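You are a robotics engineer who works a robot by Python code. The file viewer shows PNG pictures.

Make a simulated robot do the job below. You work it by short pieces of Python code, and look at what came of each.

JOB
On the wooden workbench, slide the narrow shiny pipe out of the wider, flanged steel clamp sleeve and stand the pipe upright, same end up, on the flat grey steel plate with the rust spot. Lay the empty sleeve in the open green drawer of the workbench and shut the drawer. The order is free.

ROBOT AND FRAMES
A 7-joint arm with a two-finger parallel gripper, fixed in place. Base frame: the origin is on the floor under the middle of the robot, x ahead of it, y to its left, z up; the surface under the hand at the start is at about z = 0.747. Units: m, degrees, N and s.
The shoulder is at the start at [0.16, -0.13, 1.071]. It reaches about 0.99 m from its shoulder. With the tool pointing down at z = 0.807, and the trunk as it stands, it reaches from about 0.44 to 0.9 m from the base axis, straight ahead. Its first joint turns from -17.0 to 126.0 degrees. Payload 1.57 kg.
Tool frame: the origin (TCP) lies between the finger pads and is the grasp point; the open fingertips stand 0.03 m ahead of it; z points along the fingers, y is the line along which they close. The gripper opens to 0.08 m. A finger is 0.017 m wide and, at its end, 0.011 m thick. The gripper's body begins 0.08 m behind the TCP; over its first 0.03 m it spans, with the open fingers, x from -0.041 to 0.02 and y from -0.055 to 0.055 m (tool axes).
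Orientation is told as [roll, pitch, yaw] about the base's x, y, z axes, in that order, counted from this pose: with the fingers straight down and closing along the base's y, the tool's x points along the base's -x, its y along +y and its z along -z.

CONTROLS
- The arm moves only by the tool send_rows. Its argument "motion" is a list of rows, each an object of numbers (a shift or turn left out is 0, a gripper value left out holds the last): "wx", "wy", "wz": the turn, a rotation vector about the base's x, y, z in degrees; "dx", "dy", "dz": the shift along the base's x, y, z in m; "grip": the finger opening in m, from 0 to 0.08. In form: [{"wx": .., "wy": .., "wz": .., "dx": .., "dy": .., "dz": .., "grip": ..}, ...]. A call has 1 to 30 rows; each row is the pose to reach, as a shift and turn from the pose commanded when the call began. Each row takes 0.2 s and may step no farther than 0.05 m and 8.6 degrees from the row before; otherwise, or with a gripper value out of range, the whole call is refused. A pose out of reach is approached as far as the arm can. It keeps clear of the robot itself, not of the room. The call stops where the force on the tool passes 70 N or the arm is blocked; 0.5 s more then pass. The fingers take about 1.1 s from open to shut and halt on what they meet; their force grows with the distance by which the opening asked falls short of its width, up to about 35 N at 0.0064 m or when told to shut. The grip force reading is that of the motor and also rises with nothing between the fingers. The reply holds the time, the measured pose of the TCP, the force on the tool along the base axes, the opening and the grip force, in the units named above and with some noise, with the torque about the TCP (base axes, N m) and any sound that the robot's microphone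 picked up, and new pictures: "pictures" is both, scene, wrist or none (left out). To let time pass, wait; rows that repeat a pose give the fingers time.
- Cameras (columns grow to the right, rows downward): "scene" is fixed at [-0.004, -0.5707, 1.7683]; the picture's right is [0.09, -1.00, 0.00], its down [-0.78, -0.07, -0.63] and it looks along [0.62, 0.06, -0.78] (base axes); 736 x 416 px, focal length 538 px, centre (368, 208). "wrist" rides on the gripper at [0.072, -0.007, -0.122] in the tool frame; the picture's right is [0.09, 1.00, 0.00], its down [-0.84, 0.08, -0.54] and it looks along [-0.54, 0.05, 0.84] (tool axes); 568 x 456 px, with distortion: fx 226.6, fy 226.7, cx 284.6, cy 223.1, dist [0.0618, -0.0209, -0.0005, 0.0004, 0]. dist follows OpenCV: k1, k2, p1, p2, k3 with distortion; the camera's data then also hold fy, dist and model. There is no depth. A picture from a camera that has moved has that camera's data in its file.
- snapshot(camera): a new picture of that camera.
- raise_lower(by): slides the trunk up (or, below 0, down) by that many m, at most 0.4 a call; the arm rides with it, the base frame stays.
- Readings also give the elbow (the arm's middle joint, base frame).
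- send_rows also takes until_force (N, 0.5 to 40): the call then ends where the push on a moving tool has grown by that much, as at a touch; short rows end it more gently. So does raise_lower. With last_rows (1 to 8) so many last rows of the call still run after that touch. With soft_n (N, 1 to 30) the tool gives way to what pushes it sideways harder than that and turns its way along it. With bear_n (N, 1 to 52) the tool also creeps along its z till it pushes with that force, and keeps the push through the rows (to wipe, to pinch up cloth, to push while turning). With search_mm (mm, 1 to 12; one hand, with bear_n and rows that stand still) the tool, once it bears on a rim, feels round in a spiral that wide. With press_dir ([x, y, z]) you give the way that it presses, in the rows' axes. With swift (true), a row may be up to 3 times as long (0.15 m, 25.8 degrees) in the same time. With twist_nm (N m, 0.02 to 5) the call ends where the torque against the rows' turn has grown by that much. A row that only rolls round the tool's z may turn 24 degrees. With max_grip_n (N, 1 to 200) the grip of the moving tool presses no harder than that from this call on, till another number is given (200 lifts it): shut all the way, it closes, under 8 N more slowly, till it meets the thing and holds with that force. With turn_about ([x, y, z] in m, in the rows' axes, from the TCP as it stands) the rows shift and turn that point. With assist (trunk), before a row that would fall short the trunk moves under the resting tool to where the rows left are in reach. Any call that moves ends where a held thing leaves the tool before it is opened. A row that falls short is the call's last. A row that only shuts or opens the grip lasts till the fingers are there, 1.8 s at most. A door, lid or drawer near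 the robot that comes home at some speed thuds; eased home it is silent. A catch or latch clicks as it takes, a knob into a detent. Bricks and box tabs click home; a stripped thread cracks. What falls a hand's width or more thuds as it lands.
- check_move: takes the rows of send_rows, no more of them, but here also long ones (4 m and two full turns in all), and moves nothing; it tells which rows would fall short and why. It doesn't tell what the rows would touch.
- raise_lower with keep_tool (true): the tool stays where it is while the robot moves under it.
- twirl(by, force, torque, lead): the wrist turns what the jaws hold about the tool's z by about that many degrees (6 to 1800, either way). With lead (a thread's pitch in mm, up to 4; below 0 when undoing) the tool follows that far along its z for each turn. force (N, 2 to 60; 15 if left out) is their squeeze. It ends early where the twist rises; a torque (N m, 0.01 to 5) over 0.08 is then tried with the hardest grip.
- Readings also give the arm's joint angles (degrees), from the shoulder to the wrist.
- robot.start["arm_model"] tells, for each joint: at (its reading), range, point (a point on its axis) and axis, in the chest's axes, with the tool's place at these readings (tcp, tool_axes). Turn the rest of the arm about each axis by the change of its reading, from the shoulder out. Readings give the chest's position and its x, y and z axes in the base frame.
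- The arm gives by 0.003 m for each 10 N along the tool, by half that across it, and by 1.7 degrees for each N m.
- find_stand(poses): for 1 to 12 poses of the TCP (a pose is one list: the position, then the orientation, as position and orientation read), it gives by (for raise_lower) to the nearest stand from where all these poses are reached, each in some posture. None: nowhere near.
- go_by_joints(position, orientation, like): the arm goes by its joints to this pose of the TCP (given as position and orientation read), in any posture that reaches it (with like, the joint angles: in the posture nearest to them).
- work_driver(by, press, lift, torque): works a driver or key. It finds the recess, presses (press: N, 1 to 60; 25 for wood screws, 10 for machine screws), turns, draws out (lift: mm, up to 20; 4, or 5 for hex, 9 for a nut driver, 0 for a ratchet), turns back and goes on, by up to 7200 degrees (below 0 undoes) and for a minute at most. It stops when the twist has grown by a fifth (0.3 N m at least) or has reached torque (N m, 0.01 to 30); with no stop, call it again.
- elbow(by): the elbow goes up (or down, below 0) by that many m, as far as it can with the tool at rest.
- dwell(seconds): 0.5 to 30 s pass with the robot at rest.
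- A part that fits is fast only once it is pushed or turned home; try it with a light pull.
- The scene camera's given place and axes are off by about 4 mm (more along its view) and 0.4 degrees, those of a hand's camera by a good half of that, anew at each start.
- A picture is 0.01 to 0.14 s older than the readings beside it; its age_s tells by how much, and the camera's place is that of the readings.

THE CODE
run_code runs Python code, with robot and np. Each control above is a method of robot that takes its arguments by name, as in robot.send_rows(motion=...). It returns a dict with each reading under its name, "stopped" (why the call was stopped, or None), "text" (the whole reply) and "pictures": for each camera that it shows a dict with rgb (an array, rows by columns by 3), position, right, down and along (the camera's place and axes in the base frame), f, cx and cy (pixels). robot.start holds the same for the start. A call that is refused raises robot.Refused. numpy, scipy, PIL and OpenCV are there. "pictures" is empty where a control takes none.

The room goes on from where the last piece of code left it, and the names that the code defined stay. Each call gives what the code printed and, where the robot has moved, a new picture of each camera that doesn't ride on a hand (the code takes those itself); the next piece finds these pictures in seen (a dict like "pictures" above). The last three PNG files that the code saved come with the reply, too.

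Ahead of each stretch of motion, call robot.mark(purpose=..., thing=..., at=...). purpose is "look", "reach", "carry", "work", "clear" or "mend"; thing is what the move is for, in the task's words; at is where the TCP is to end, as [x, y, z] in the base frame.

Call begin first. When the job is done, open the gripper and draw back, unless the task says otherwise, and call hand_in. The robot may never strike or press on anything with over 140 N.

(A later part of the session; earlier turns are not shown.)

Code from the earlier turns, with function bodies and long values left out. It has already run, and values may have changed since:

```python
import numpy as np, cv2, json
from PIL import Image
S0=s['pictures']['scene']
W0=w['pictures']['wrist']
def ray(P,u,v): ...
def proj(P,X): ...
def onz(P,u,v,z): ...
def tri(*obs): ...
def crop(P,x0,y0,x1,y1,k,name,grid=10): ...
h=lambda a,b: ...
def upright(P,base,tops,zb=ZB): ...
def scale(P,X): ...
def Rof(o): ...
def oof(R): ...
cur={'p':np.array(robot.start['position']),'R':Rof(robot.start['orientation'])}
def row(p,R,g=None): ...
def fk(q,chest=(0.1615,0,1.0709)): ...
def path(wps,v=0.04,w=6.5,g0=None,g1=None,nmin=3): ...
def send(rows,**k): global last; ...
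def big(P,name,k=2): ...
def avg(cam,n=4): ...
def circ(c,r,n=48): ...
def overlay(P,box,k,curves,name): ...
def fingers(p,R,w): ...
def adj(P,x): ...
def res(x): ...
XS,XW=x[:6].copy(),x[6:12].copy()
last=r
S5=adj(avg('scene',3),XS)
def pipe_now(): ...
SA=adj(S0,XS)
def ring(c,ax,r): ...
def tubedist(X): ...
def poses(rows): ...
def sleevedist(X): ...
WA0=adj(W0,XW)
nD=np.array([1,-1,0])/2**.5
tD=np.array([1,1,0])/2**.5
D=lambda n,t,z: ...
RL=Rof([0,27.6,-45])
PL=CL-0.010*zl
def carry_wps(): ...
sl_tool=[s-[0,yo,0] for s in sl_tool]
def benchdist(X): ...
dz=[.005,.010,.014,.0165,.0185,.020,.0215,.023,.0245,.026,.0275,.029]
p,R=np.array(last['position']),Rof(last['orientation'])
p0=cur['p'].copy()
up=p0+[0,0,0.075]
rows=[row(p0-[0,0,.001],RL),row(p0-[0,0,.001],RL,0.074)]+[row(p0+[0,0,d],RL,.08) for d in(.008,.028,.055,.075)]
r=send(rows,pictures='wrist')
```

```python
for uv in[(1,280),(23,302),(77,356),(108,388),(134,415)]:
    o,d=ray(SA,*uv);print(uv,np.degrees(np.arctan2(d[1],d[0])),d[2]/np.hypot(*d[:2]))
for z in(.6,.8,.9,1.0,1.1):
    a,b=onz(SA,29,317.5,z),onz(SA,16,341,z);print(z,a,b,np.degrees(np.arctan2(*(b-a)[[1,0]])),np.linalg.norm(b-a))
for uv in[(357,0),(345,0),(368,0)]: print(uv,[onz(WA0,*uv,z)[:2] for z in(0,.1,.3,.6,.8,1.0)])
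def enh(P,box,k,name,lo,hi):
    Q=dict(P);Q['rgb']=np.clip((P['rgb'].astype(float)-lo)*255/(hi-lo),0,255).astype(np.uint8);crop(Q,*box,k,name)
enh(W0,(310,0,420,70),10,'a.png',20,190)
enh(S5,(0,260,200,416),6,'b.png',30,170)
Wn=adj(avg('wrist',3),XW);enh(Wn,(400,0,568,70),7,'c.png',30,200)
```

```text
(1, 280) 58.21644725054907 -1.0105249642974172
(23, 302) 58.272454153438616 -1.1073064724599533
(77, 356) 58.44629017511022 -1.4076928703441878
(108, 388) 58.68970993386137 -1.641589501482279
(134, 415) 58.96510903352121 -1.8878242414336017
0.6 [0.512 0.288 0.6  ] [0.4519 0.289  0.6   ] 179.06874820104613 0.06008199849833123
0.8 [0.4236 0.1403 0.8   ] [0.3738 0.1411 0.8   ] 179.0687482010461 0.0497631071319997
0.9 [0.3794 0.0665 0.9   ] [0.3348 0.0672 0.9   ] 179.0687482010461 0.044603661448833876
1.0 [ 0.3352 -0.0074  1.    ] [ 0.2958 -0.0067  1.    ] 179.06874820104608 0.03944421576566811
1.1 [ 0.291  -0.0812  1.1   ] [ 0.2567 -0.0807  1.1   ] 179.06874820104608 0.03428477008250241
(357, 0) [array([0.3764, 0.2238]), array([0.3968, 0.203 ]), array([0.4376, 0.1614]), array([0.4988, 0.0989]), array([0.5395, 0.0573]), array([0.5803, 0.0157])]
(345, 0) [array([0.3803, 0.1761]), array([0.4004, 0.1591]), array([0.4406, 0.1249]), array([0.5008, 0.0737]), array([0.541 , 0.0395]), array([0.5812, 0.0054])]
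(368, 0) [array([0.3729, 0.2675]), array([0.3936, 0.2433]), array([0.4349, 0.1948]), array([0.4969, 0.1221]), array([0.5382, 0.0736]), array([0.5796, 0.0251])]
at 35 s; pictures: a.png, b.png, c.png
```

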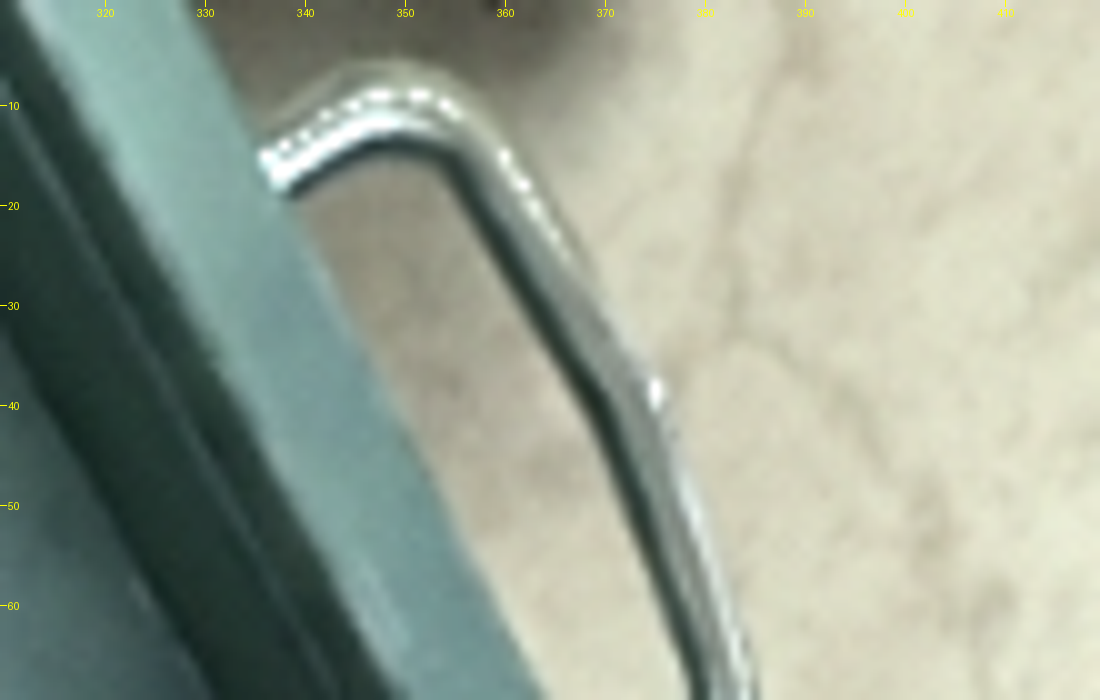

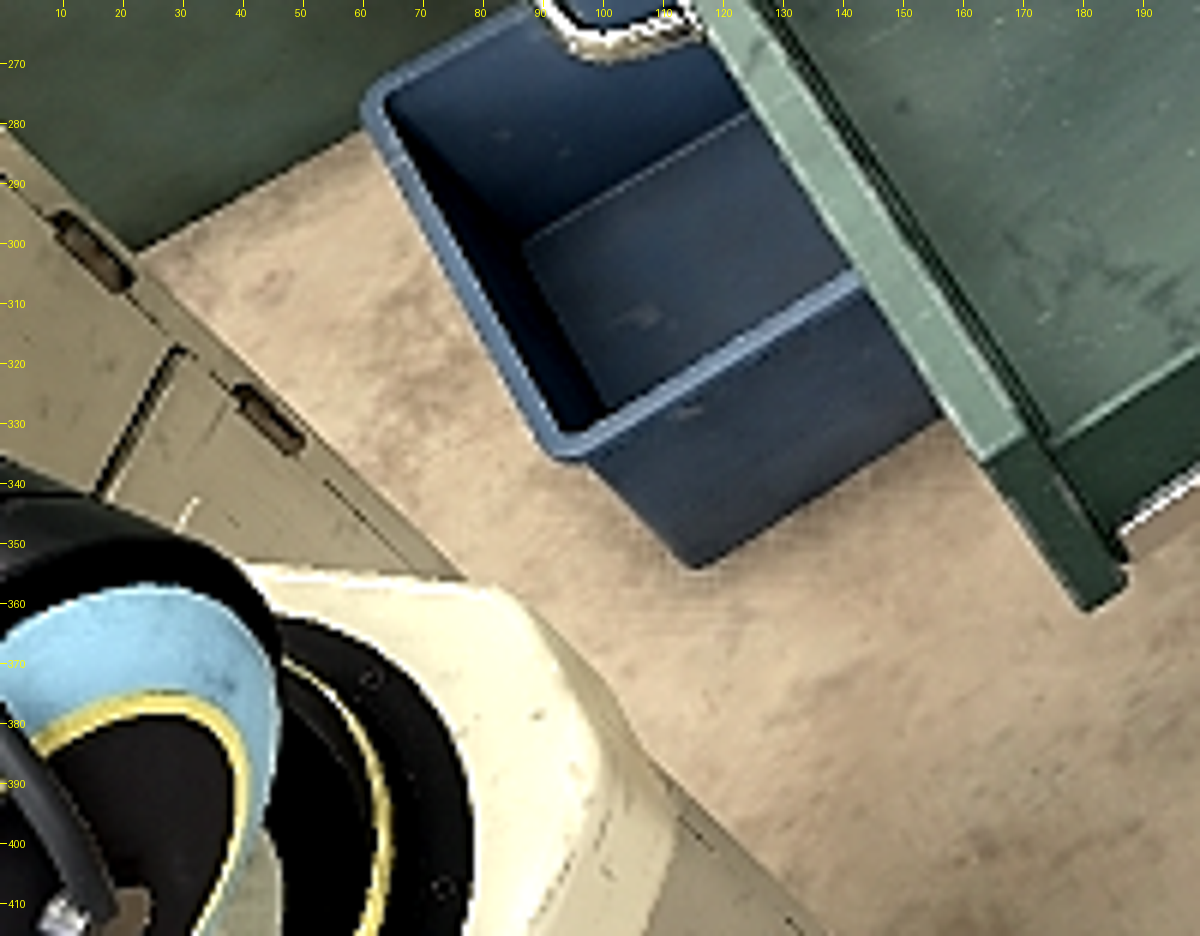

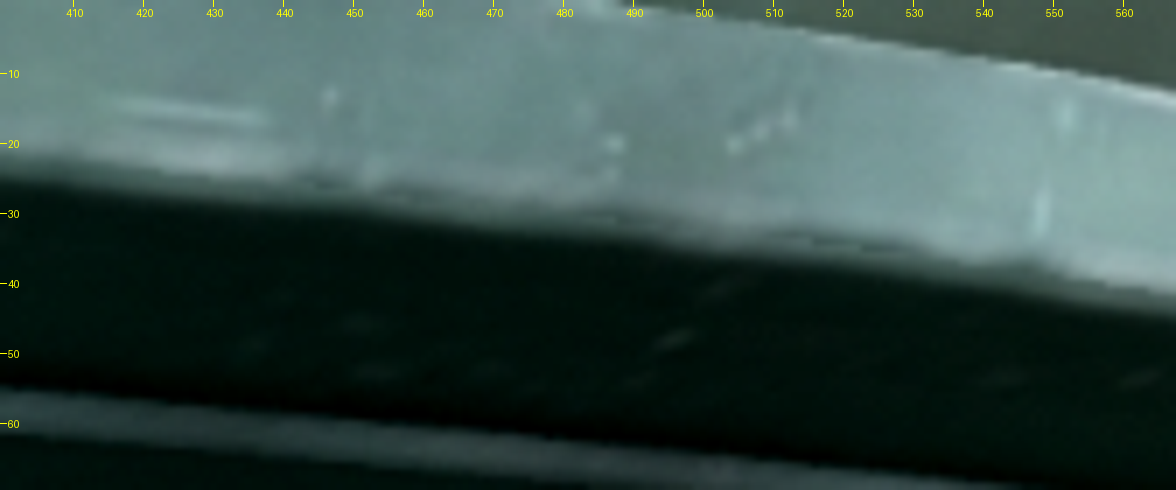

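```python
wps=[(D(0.49,0.412,0.91),Rof([0,24,-45])),(D(0.40,0.45,0.925),Rof([0,15,-45]))]
rows=path(wps,v=0.035,g0=0.08,g1=0.0);c=robot.check_move(motion=rows);print(c['text'])
robot.mark(purpose='reach',thing='green drawer',at=list(map(float,D(0.315,0.4775,0.808))))
r=send(rows)
W10=adj(avg('wrist',3),XW);big(W10,'w.png')
```

```text
every row is in reach
stopped: None
time: 36.9
position: [0.6009, 0.0368, 0.924]
orientation: [-0.1, 14.8, -45.0]
wrist_force: [-0.1, -0.1, -0.6]
moment: [0.03, -0.02, 0.02]
gripper_width: 0.0
gripper_force: 26.4
joint angles: [-6.9, 46.8, 9.9, 110.0, 10.4, 31.9, 50.1]
elbow: [0.476, -0.0873, 1.4502]
joints allow a turn about the tool's z of: [130.0, -290.0]
trunk travel left (down, up): [-0.778, 0.012]
chest position: [0.1606, -0.0002, 1.2024]
chest axes: [[1.0, 0.0, -0.0006], [0.0, 1.0, -0.0003], [0.0006, 0.0003, 1.0]]
cmd [0.601  0.0354 0.925 ] [ -0.  15. -45.]
at 37 s; pictures: scene, w.png
```

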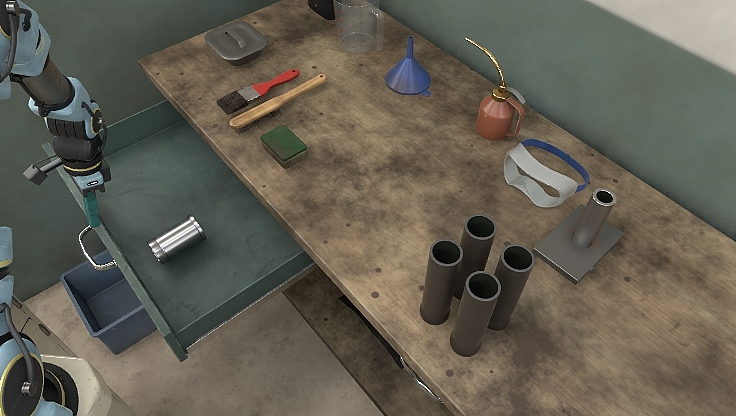

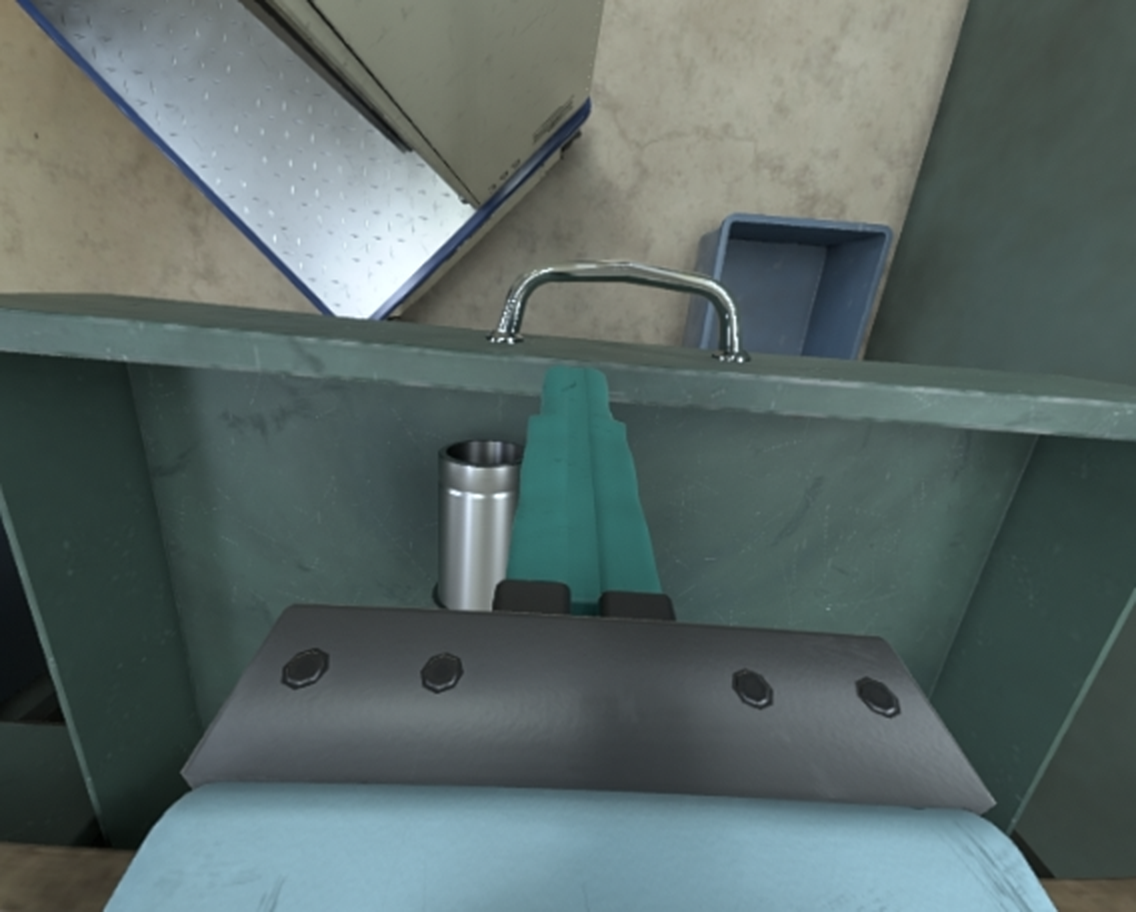

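```python
def head(P,uv): o,d=ray(P,*uv);return o[:2],d[:2]/np.linalg.norm(d[:2])
o1,d1=head(SA,(23,302))
for uv in[h(478,205),h(380,103),h(290,10)]:
    o2,d2=head(W10,uv);k=np.linalg.solve(np.c_[d1,-d2],o2-o1);E=o1+k[0]*d1;print(E)
o2,d2=head(W10,h(600,30));print(o2+d2*(E[0]-o2[0])/d2[0])
X=tri((SA,85,253),(WA0,372.5,39),(W10,*h(627,270)));print(X,X[0]@nD,X[0]@tD)
HN,HT,HZ=X[0]@nD,X[0]@tD,X[0][2]
def pushpose(n,th):
    R=Rof([0,-th,-45]);return D(n,HT,HZ)-0.012*R[:,2]+0.0135*R[:,0],R
wpsH=[(D(0.335,0.472,0.905),Rof([0,4,-45])),(D(0.308,HT,0.855),Rof([0,-2,-45])),pushpose(HN-0.017,4)]
rows=path(wpsH,v=0.03)
for p,R in poses(rows): print(p,(p+.03*R[:,2])@nD,p+R@[0.079,-0.007,-0.133],p-.225*R[:,2])
print(robot.check_move(motion=rows+[row(*pushpose(n,th)) for n,th in((.37,5),(.5,22),(.66,40),(.72,40))])['text'])
```

```text
[0.3822 0.0507]
[0.3788 0.0452]
[0.3777 0.0435]
[0.3777 0.2836]
(array([0.5808, 0.0949, 0.7994]), [0.0005, 0.0006, 0.001]) 0.3435831849785434 0.47779205204775016
[0.5962 0.0458 0.9245] 0.38214512153019864 [0.5589 0.0732 1.0723] [0.6334 0.0086 1.1433]
[0.5871 0.065  0.9208] 0.36367398233269255 [0.5445 0.0978 1.0661] [0.6162 0.0359 1.142 ]
[0.5753 0.0885 0.9108] 0.3410851044779946 [0.5248 0.129  1.0514] [0.5923 0.0715 1.1345]
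[0.5654 0.1054 0.8955] 0.32400375981725726 [0.5086 0.1523 1.0317] [0.572  0.0987 1.1203]
[0.5569 0.1182 0.8679] 0.31049529508503215 [0.495  0.1702 1.    ] [0.5551 0.12   1.0928]
[0.5558 0.1199 0.8398] 0.30960897674048904 [0.4906 0.1752 0.9689] [0.5483 0.1274 1.0645]
[0.5571 0.1186 0.8204] 0.31193695242742464 [0.4905 0.1753 0.9483] [0.5472 0.1285 1.045 ]
[0.5587 0.117  0.8104] 0.31437168682743005 [0.4914 0.1744 0.9376] [0.5476 0.1281 1.0349]
every row is in reach
at 37 s; pictures: scene
```

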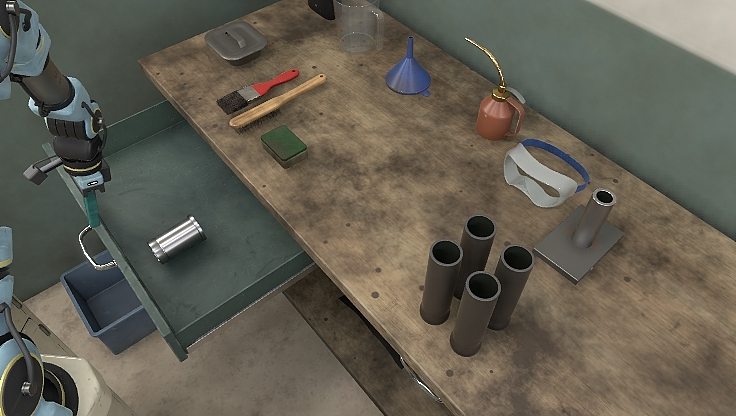

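```python
robot.mark(purpose='reach',thing='green drawer',at=list(map(float,wpsH[-1][0])))
r=send(rows,pictures='wrist');big(r['pictures']['wrist'],'a.png')
if r['stopped'] is None and np.linalg.norm(r['wrist_force'])<4:
    robot.mark(purpose='work',thing='green drawer',at=list(map(float,pushpose(0.703,40)[0])))
    thf=lambda n:float(np.interp(n,[.36,.64],[4,40]))
    ns=HN-0.017+np.cumsum([.007,.006,.005,.005,.007,.009,.009,.006])
    r=send([row(*pushpose(n,thf(n))) for n in ns],pictures='wrist');big(r['pictures']['wrist'],'w.png');print(ns[-1])
```

```text
stopped: None
time: 39.0
position: [0.557, 0.1164, 0.8099]
orientation: [-0.3, -4.0, -45.1]
wrist_force: [0.1, -0.1, 0.2]
moment: [-0.01, 0.0, 0.03]
gripper_width: 0.0
gripper_force: 25.9
joint angles: [-14.9, 61.9, 22.9, 111.5, -73.7, 25.0, 143.0]
elbow: [0.5154, -0.0188, 1.3574]
joints allow a turn about the tool's z of: [30.0, -320.0]
trunk travel left (down, up): [-0.778, 0.012]
chest position: [0.1599, 0.0006, 1.2023]
chest axes: [[1.0, 0.0001, -0.0006], [-0.0001, 1.0, -0.0005], [0.0006, 0.0005, 1.0]]
cmd [0.5587 0.117  0.8104] [  0.  -4. -45.]
stopped: None
time: 40.9
position: [0.5956, 0.0779, 0.8098]
orientation: [-0.1, -6.4, -45.0]
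wrist_force: [-0.8, 2.3, 0.8]
moment: [0.03, 0.0, 0.0]
gripper_width: 0.0
gripper_force: 25.8
joint angles: [-3.6, 65.3, 30.8, 109.4, -82.0, 33.7, 141.2]
elbow: [0.5407, -0.0851, 1.3416]
joints allow a turn about the tool's z of: [30.0, -310.0]
trunk travel left (down, up): [-0.778, 0.012]
chest position: [0.1599, 0.0006, 1.2025]
chest axes: [[1.0, 0.0, -0.0006], [0.0, 1.0, -0.0005], [0.0006, 0.0005, 1.0]]
cmd [0.5965 0.0792 0.8098] [ -0.   -6.6 -45. ]
0.3805831849785434
at 41 s; pictures: scene, a.png, w.png
```

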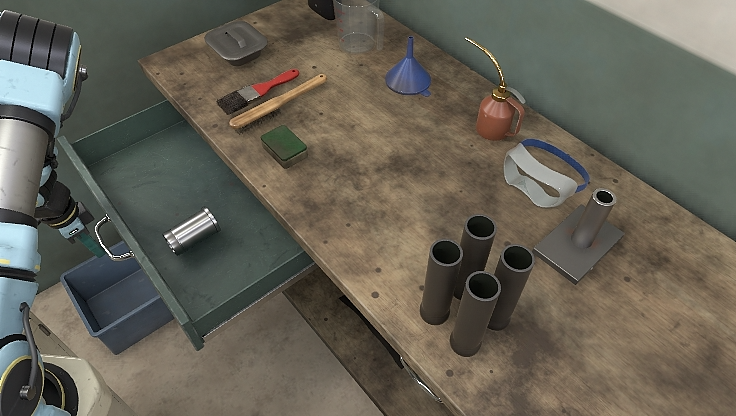

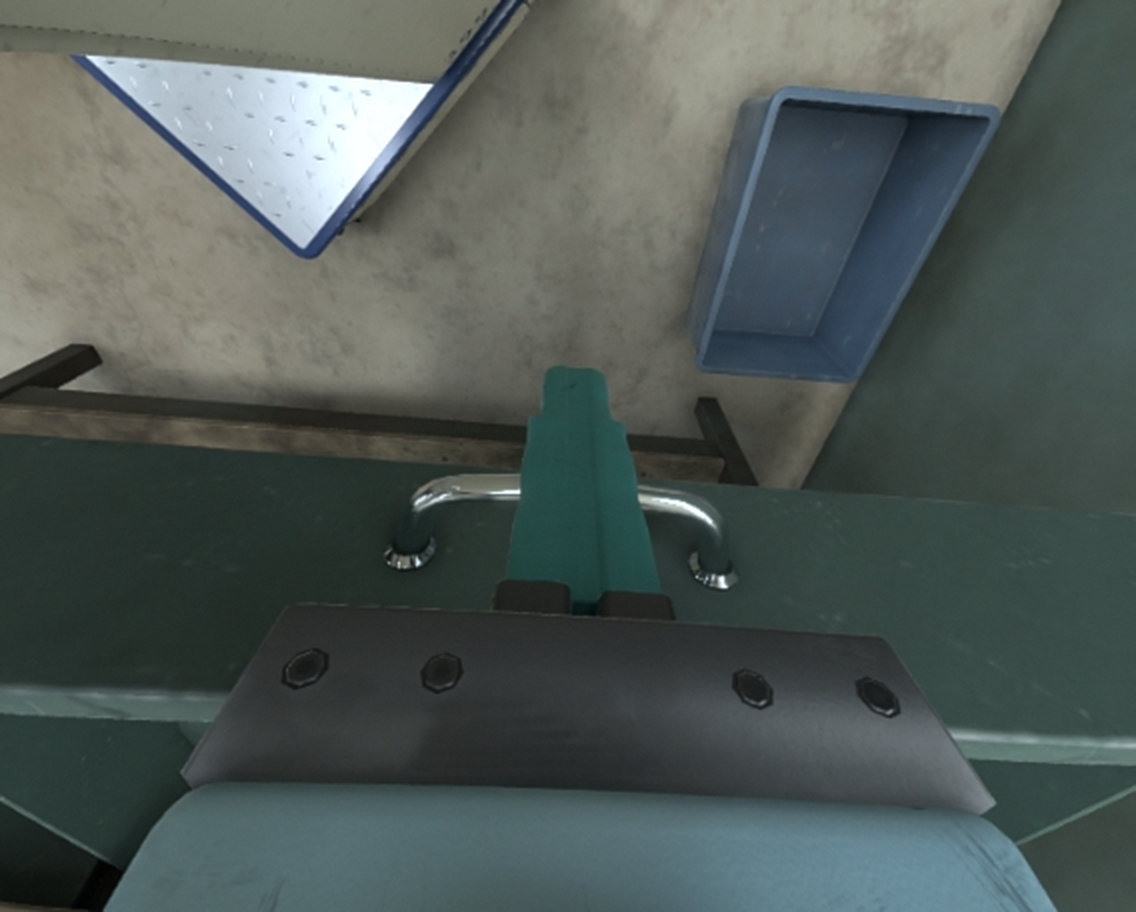

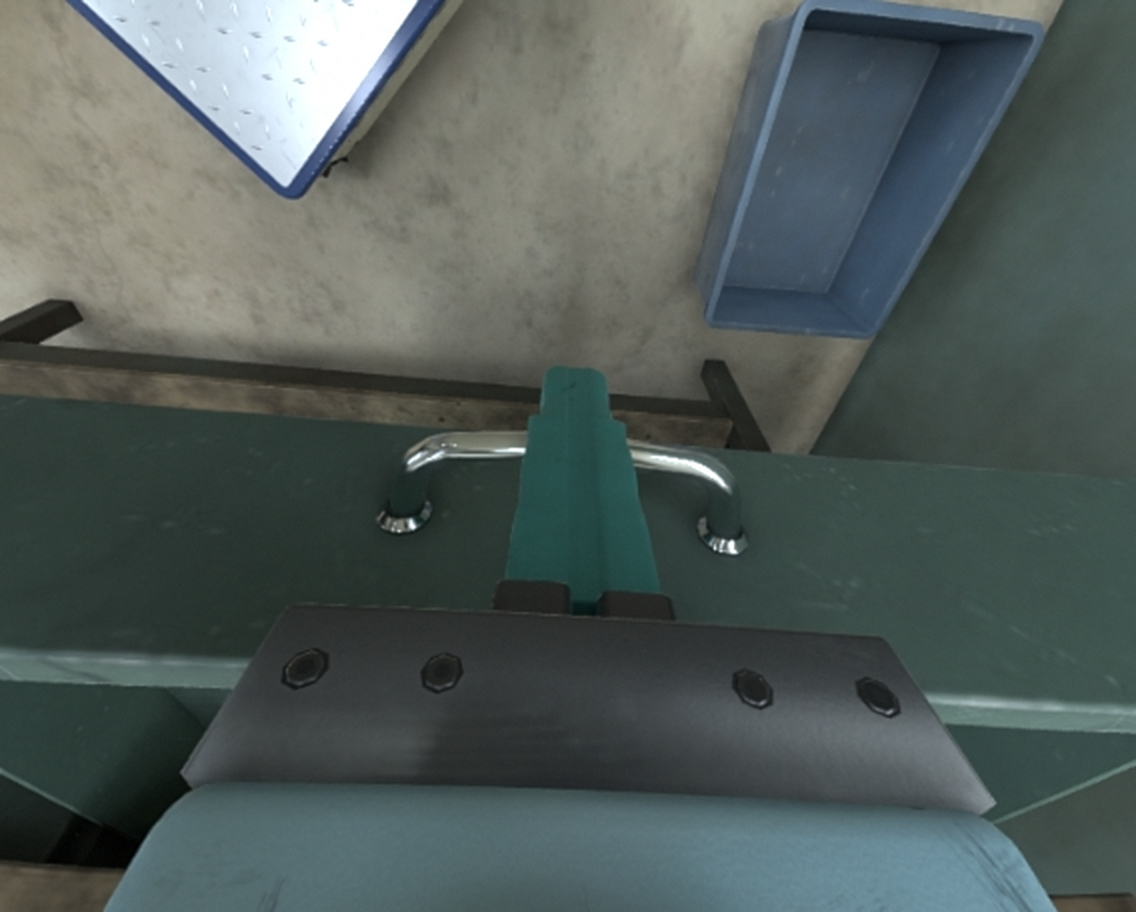

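```python
st=np.r_[.006,.011,.016,[.02]*11,.016,.012,.008,.005];ns=0.3806+np.cumsum(st);print(ns[-1])
rows=[row(*pushpose(n,thf(n))) for n in ns]
c=robot.check_move(motion=rows+[row(*pushpose(.72,40))]);print(c['text'])
if c['text'].startswith('every row'):
    robot.mark(purpose='work',thing='green drawer',at=list(map(float,pushpose(0.703,40)[0])))
    r=send(rows)
    if r['stopped'] is None and np.linalg.norm(r['wrist_force'])<12:
        n2=ns[-1]+np.cumsum([.004]*4+[.003]*2+[.002]*11)
        r=send([row(*pushpose(n,40)) for n in n2],until_force=9,pictures='wrist')
    p,R=np.array(last['position']),Rof(last['orientation']);print('handle n',(p+0.012*R[:,2]-0.0135*R[:,0])@nD)
    W11=adj(avg('wrist',3),XW);big(W11,'w.png')
```

```text
0.6746
every row is in reach
stopped: None
time: 44.9
position: [0.7995, -0.1282, 0.7971]
orientation: [-0.1, -39.9, -44.9]
wrist_force: [-3.1, -0.5, -4.2]
moment: [0.02, 0.05, 0.0]
gripper_width: 0.0
gripper_force: 26.1
joint angles: [-1.1, 72.5, 13.7, 89.7, -106.3, 42.9, 146.3]
elbow: [0.5564, -0.1128, 1.2866]
joints allow a turn about the tool's z of: [30.0, -320.0]
trunk travel left (down, up): [-0.778, 0.012]
chest position: [0.1608, -0.0, 1.2036]
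chest axes: [[1.0, 0.0, -0.0007], [0.0, 1.0, -0.0002], [0.0007, 0.0002, 1.0]]
cmd [ 0.8021 -0.1264  0.7999] [ -0. -40. -45.]
stopped: stopped in row 13: the force on the tool changed by as much as was asked; the commanded pose now lies on the row's line, as far along as the tool got
time: 47.9
position: [0.8226, -0.1478, 0.7981]
orientation: [0.1, -39.9, -45.0]
wrist_force: [-1.3, 0.3, 0.6]
moment: [0.0, 0.04, -0.02]
gripper_width: 0.0
gripper_force: 25.6
joint angles: [0.5, 73.5, 13.1, 85.5, -104.6, 40.8, 141.7]
elbow: [0.5548, -0.1266, 1.2814]
joints allow a turn about the tool's z of: [60.0, -310.0]
trunk travel left (down, up): [-0.779, 0.011]
chest position: [0.1607, 0.0001, 1.2037]
chest axes: [[1.0, -0.0001, -0.0007], [0.0001, 1.0, -0.0003], [0.0007, 0.0003, 1.0]]
heard: click
stopped in row 13: the force on the tool changed by as much as was asked; the commanded pose now lies on the row's line, as far along as the tool got
cmd [ 0.8226 -0.1478  0.7981] [  0.1 -39.9 -45. ]
handle n 0.7042305338679611
at 48 s; pictures: scene, w.png
```

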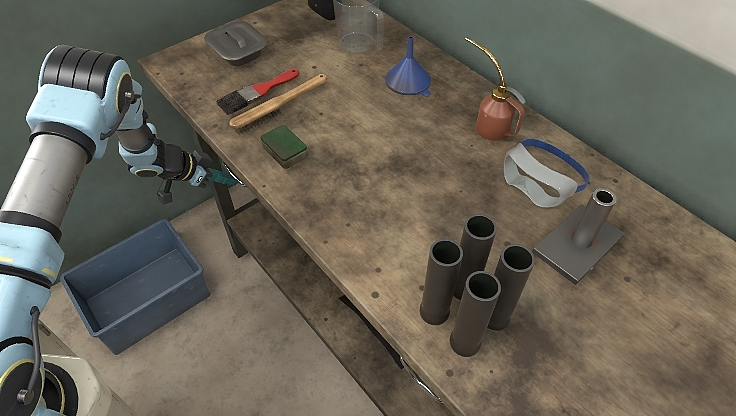

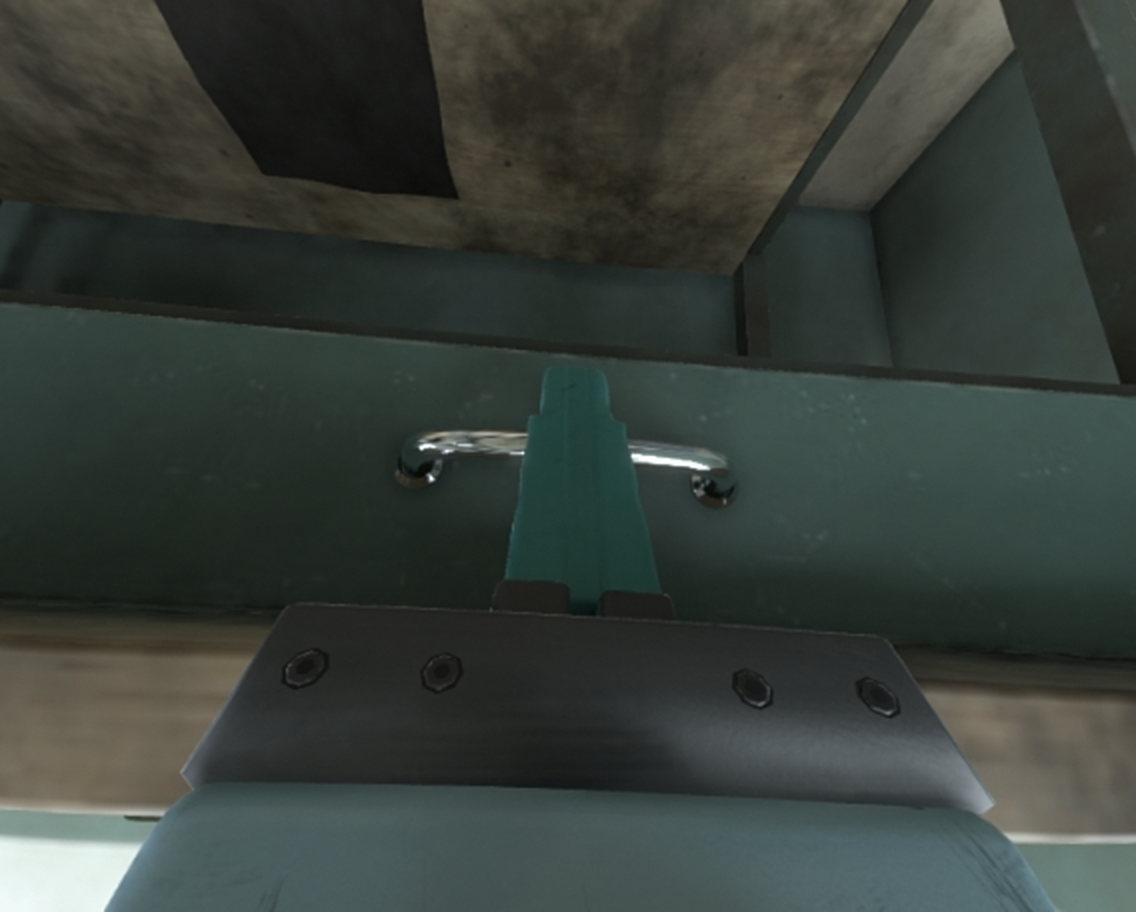

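```python
RH=Rof([0,-40,-45]);end=D(0.575,0.46,0.86)
rows=path([(D(0.655,HT,0.806),RH),(end,RH)],v=0.03,g0=0.0,g1=0.08);rows[0]['grip']=0.0
for e in rows[1:]: e['grip']=0.08
print(robot.check_move(motion=rows)['text'])
robot.mark(purpose='clear',thing='green drawer',at=list(map(float,end)))
r=send(rows)
WE=adj(avg('wrist',3),XW);SE=adj(avg('scene',3),XS);big(WE,'w.png');big(SE,'s.png')
Image.fromarray(np.clip(np.abs(SE['rgb'].astype(int)-S0['rgb'])*4,0,255).astype(np.uint8)).resize((1472,832)).save('d.png')
print(proj(SA,D(.704,HT,HZ))*2,proj(WE,D(.704,HT,HZ))*2)
```

```text
every row is in reach
stopped: None
time: 49.8
position: [0.7319, -0.0824, 0.8624]
orientation: [0.3, -40.0, -45.5]
wrist_force: [0.0, -0.3, 0.4]
moment: [-0.02, 0.0, -0.03]
gripper_width: 0.0802
gripper_force: 0.0
joint angles: [-1.6, 62.4, 20.3, 106.2, -106.5, 51.1, 153.4]
elbow: [0.5295, -0.1034, 1.3573]
joints allow a turn about the tool's z of: [20.0, -330.0]
trunk travel left (down, up): [-0.779, 0.011]
chest position: [0.1607, 0.0002, 1.2033]
chest axes: [[1.0, 0.0, -0.0006], [0.0, 1.0, -0.0003], [0.0006, 0.0003, 1.0]]
cmd [ 0.7319 -0.0813  0.86  ] [  0. -40. -45.]
[[462.1788 347.2917]] [[591.3357 404.9891]]
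at 50 s; pictures: scene, w.png, s.png, d.png
```

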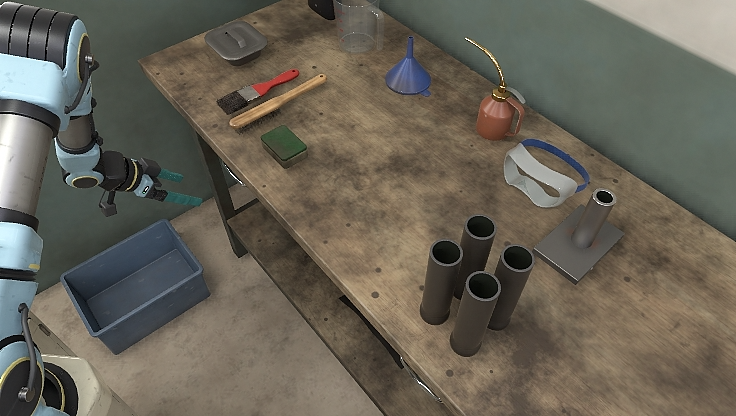

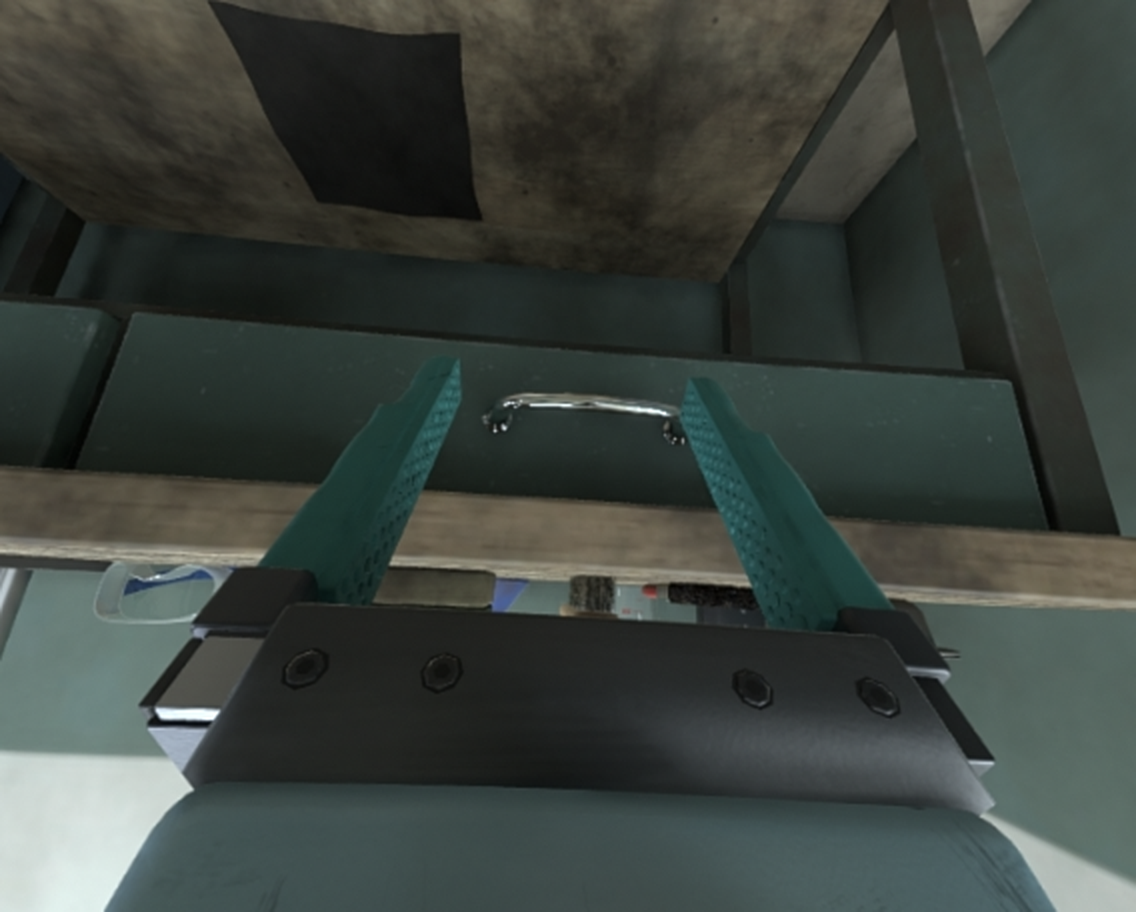

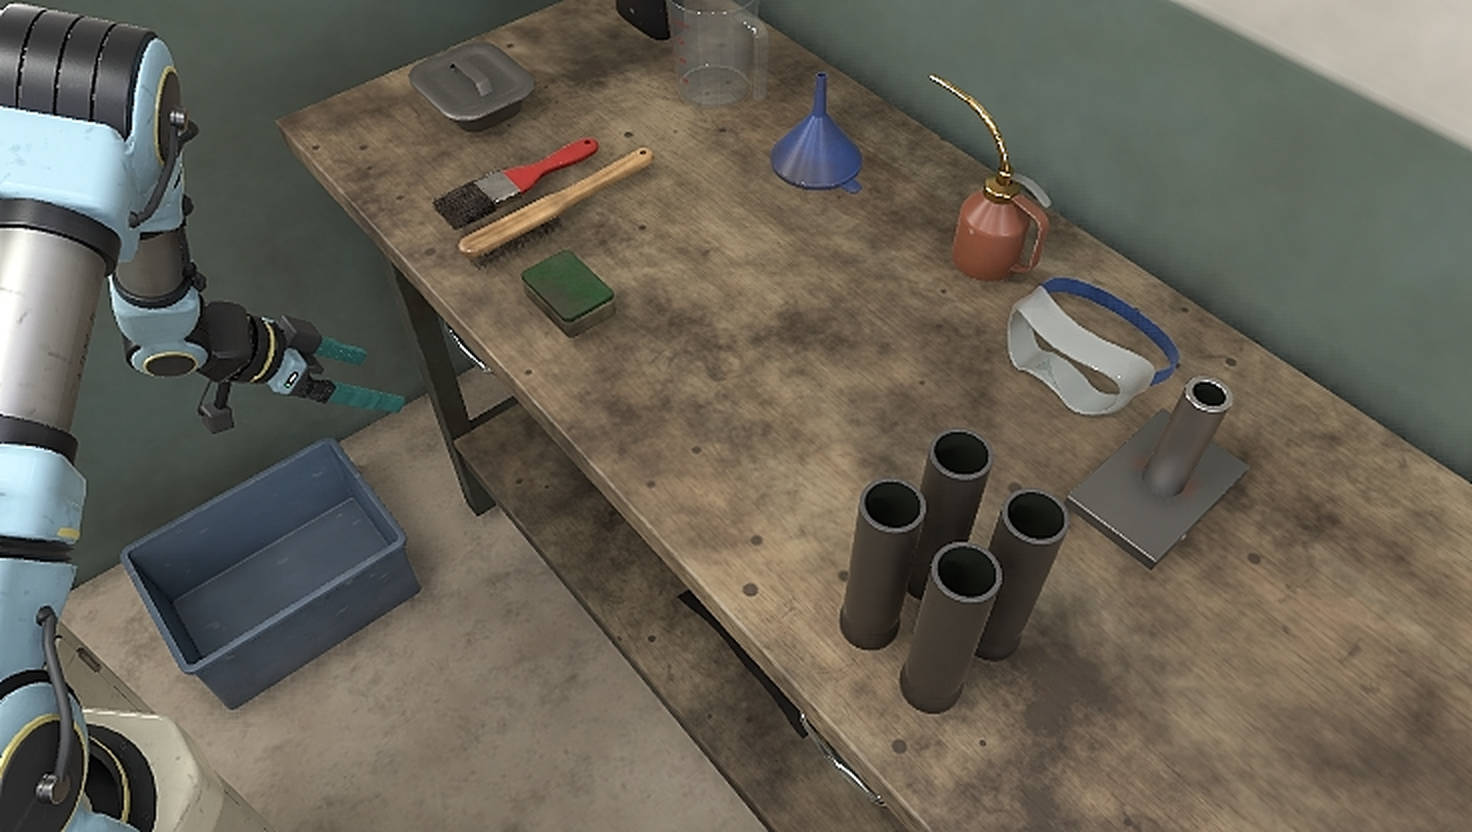

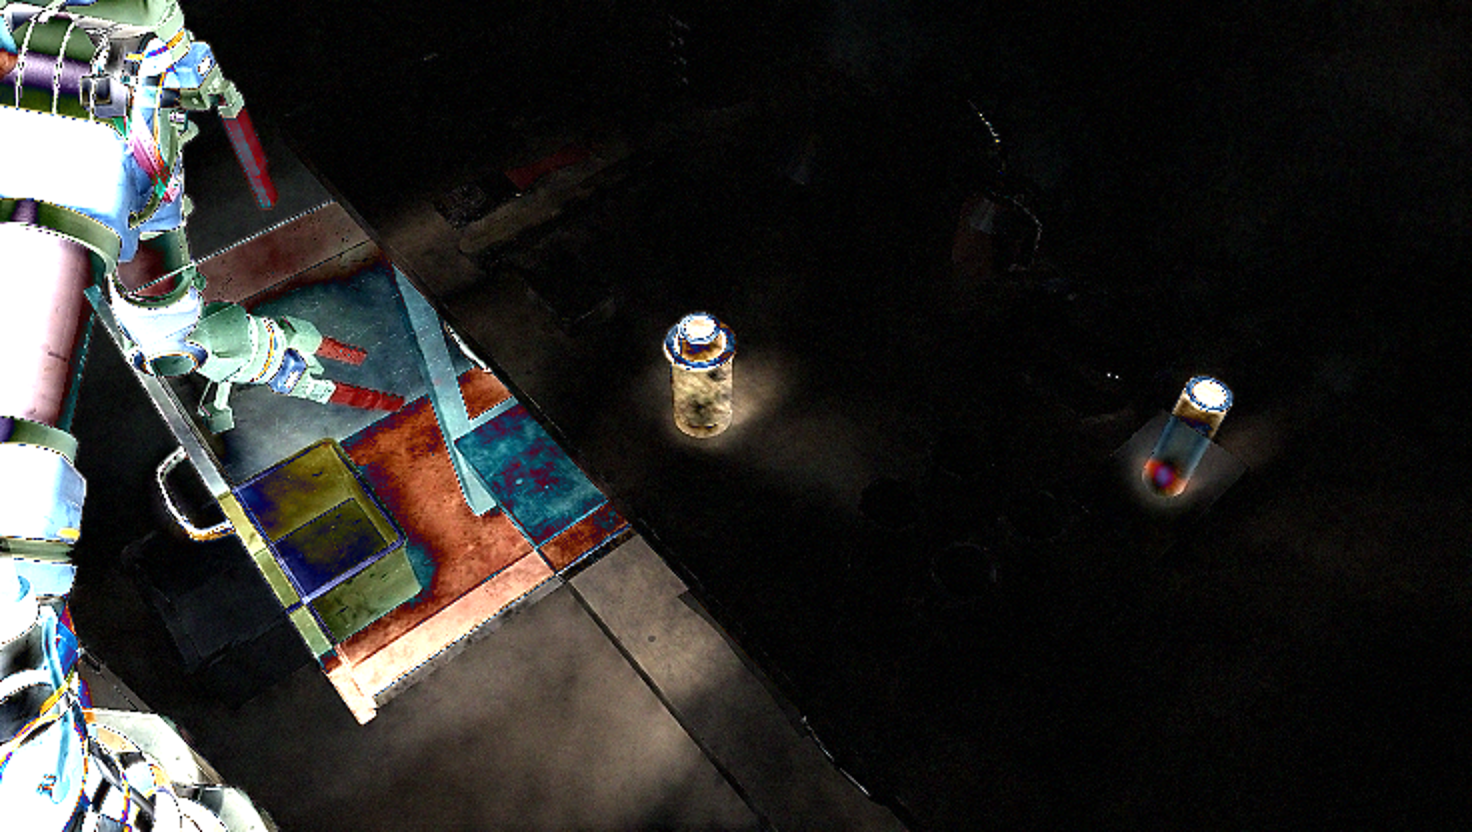

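Request:
hand_in()

```text
Handed in.
```

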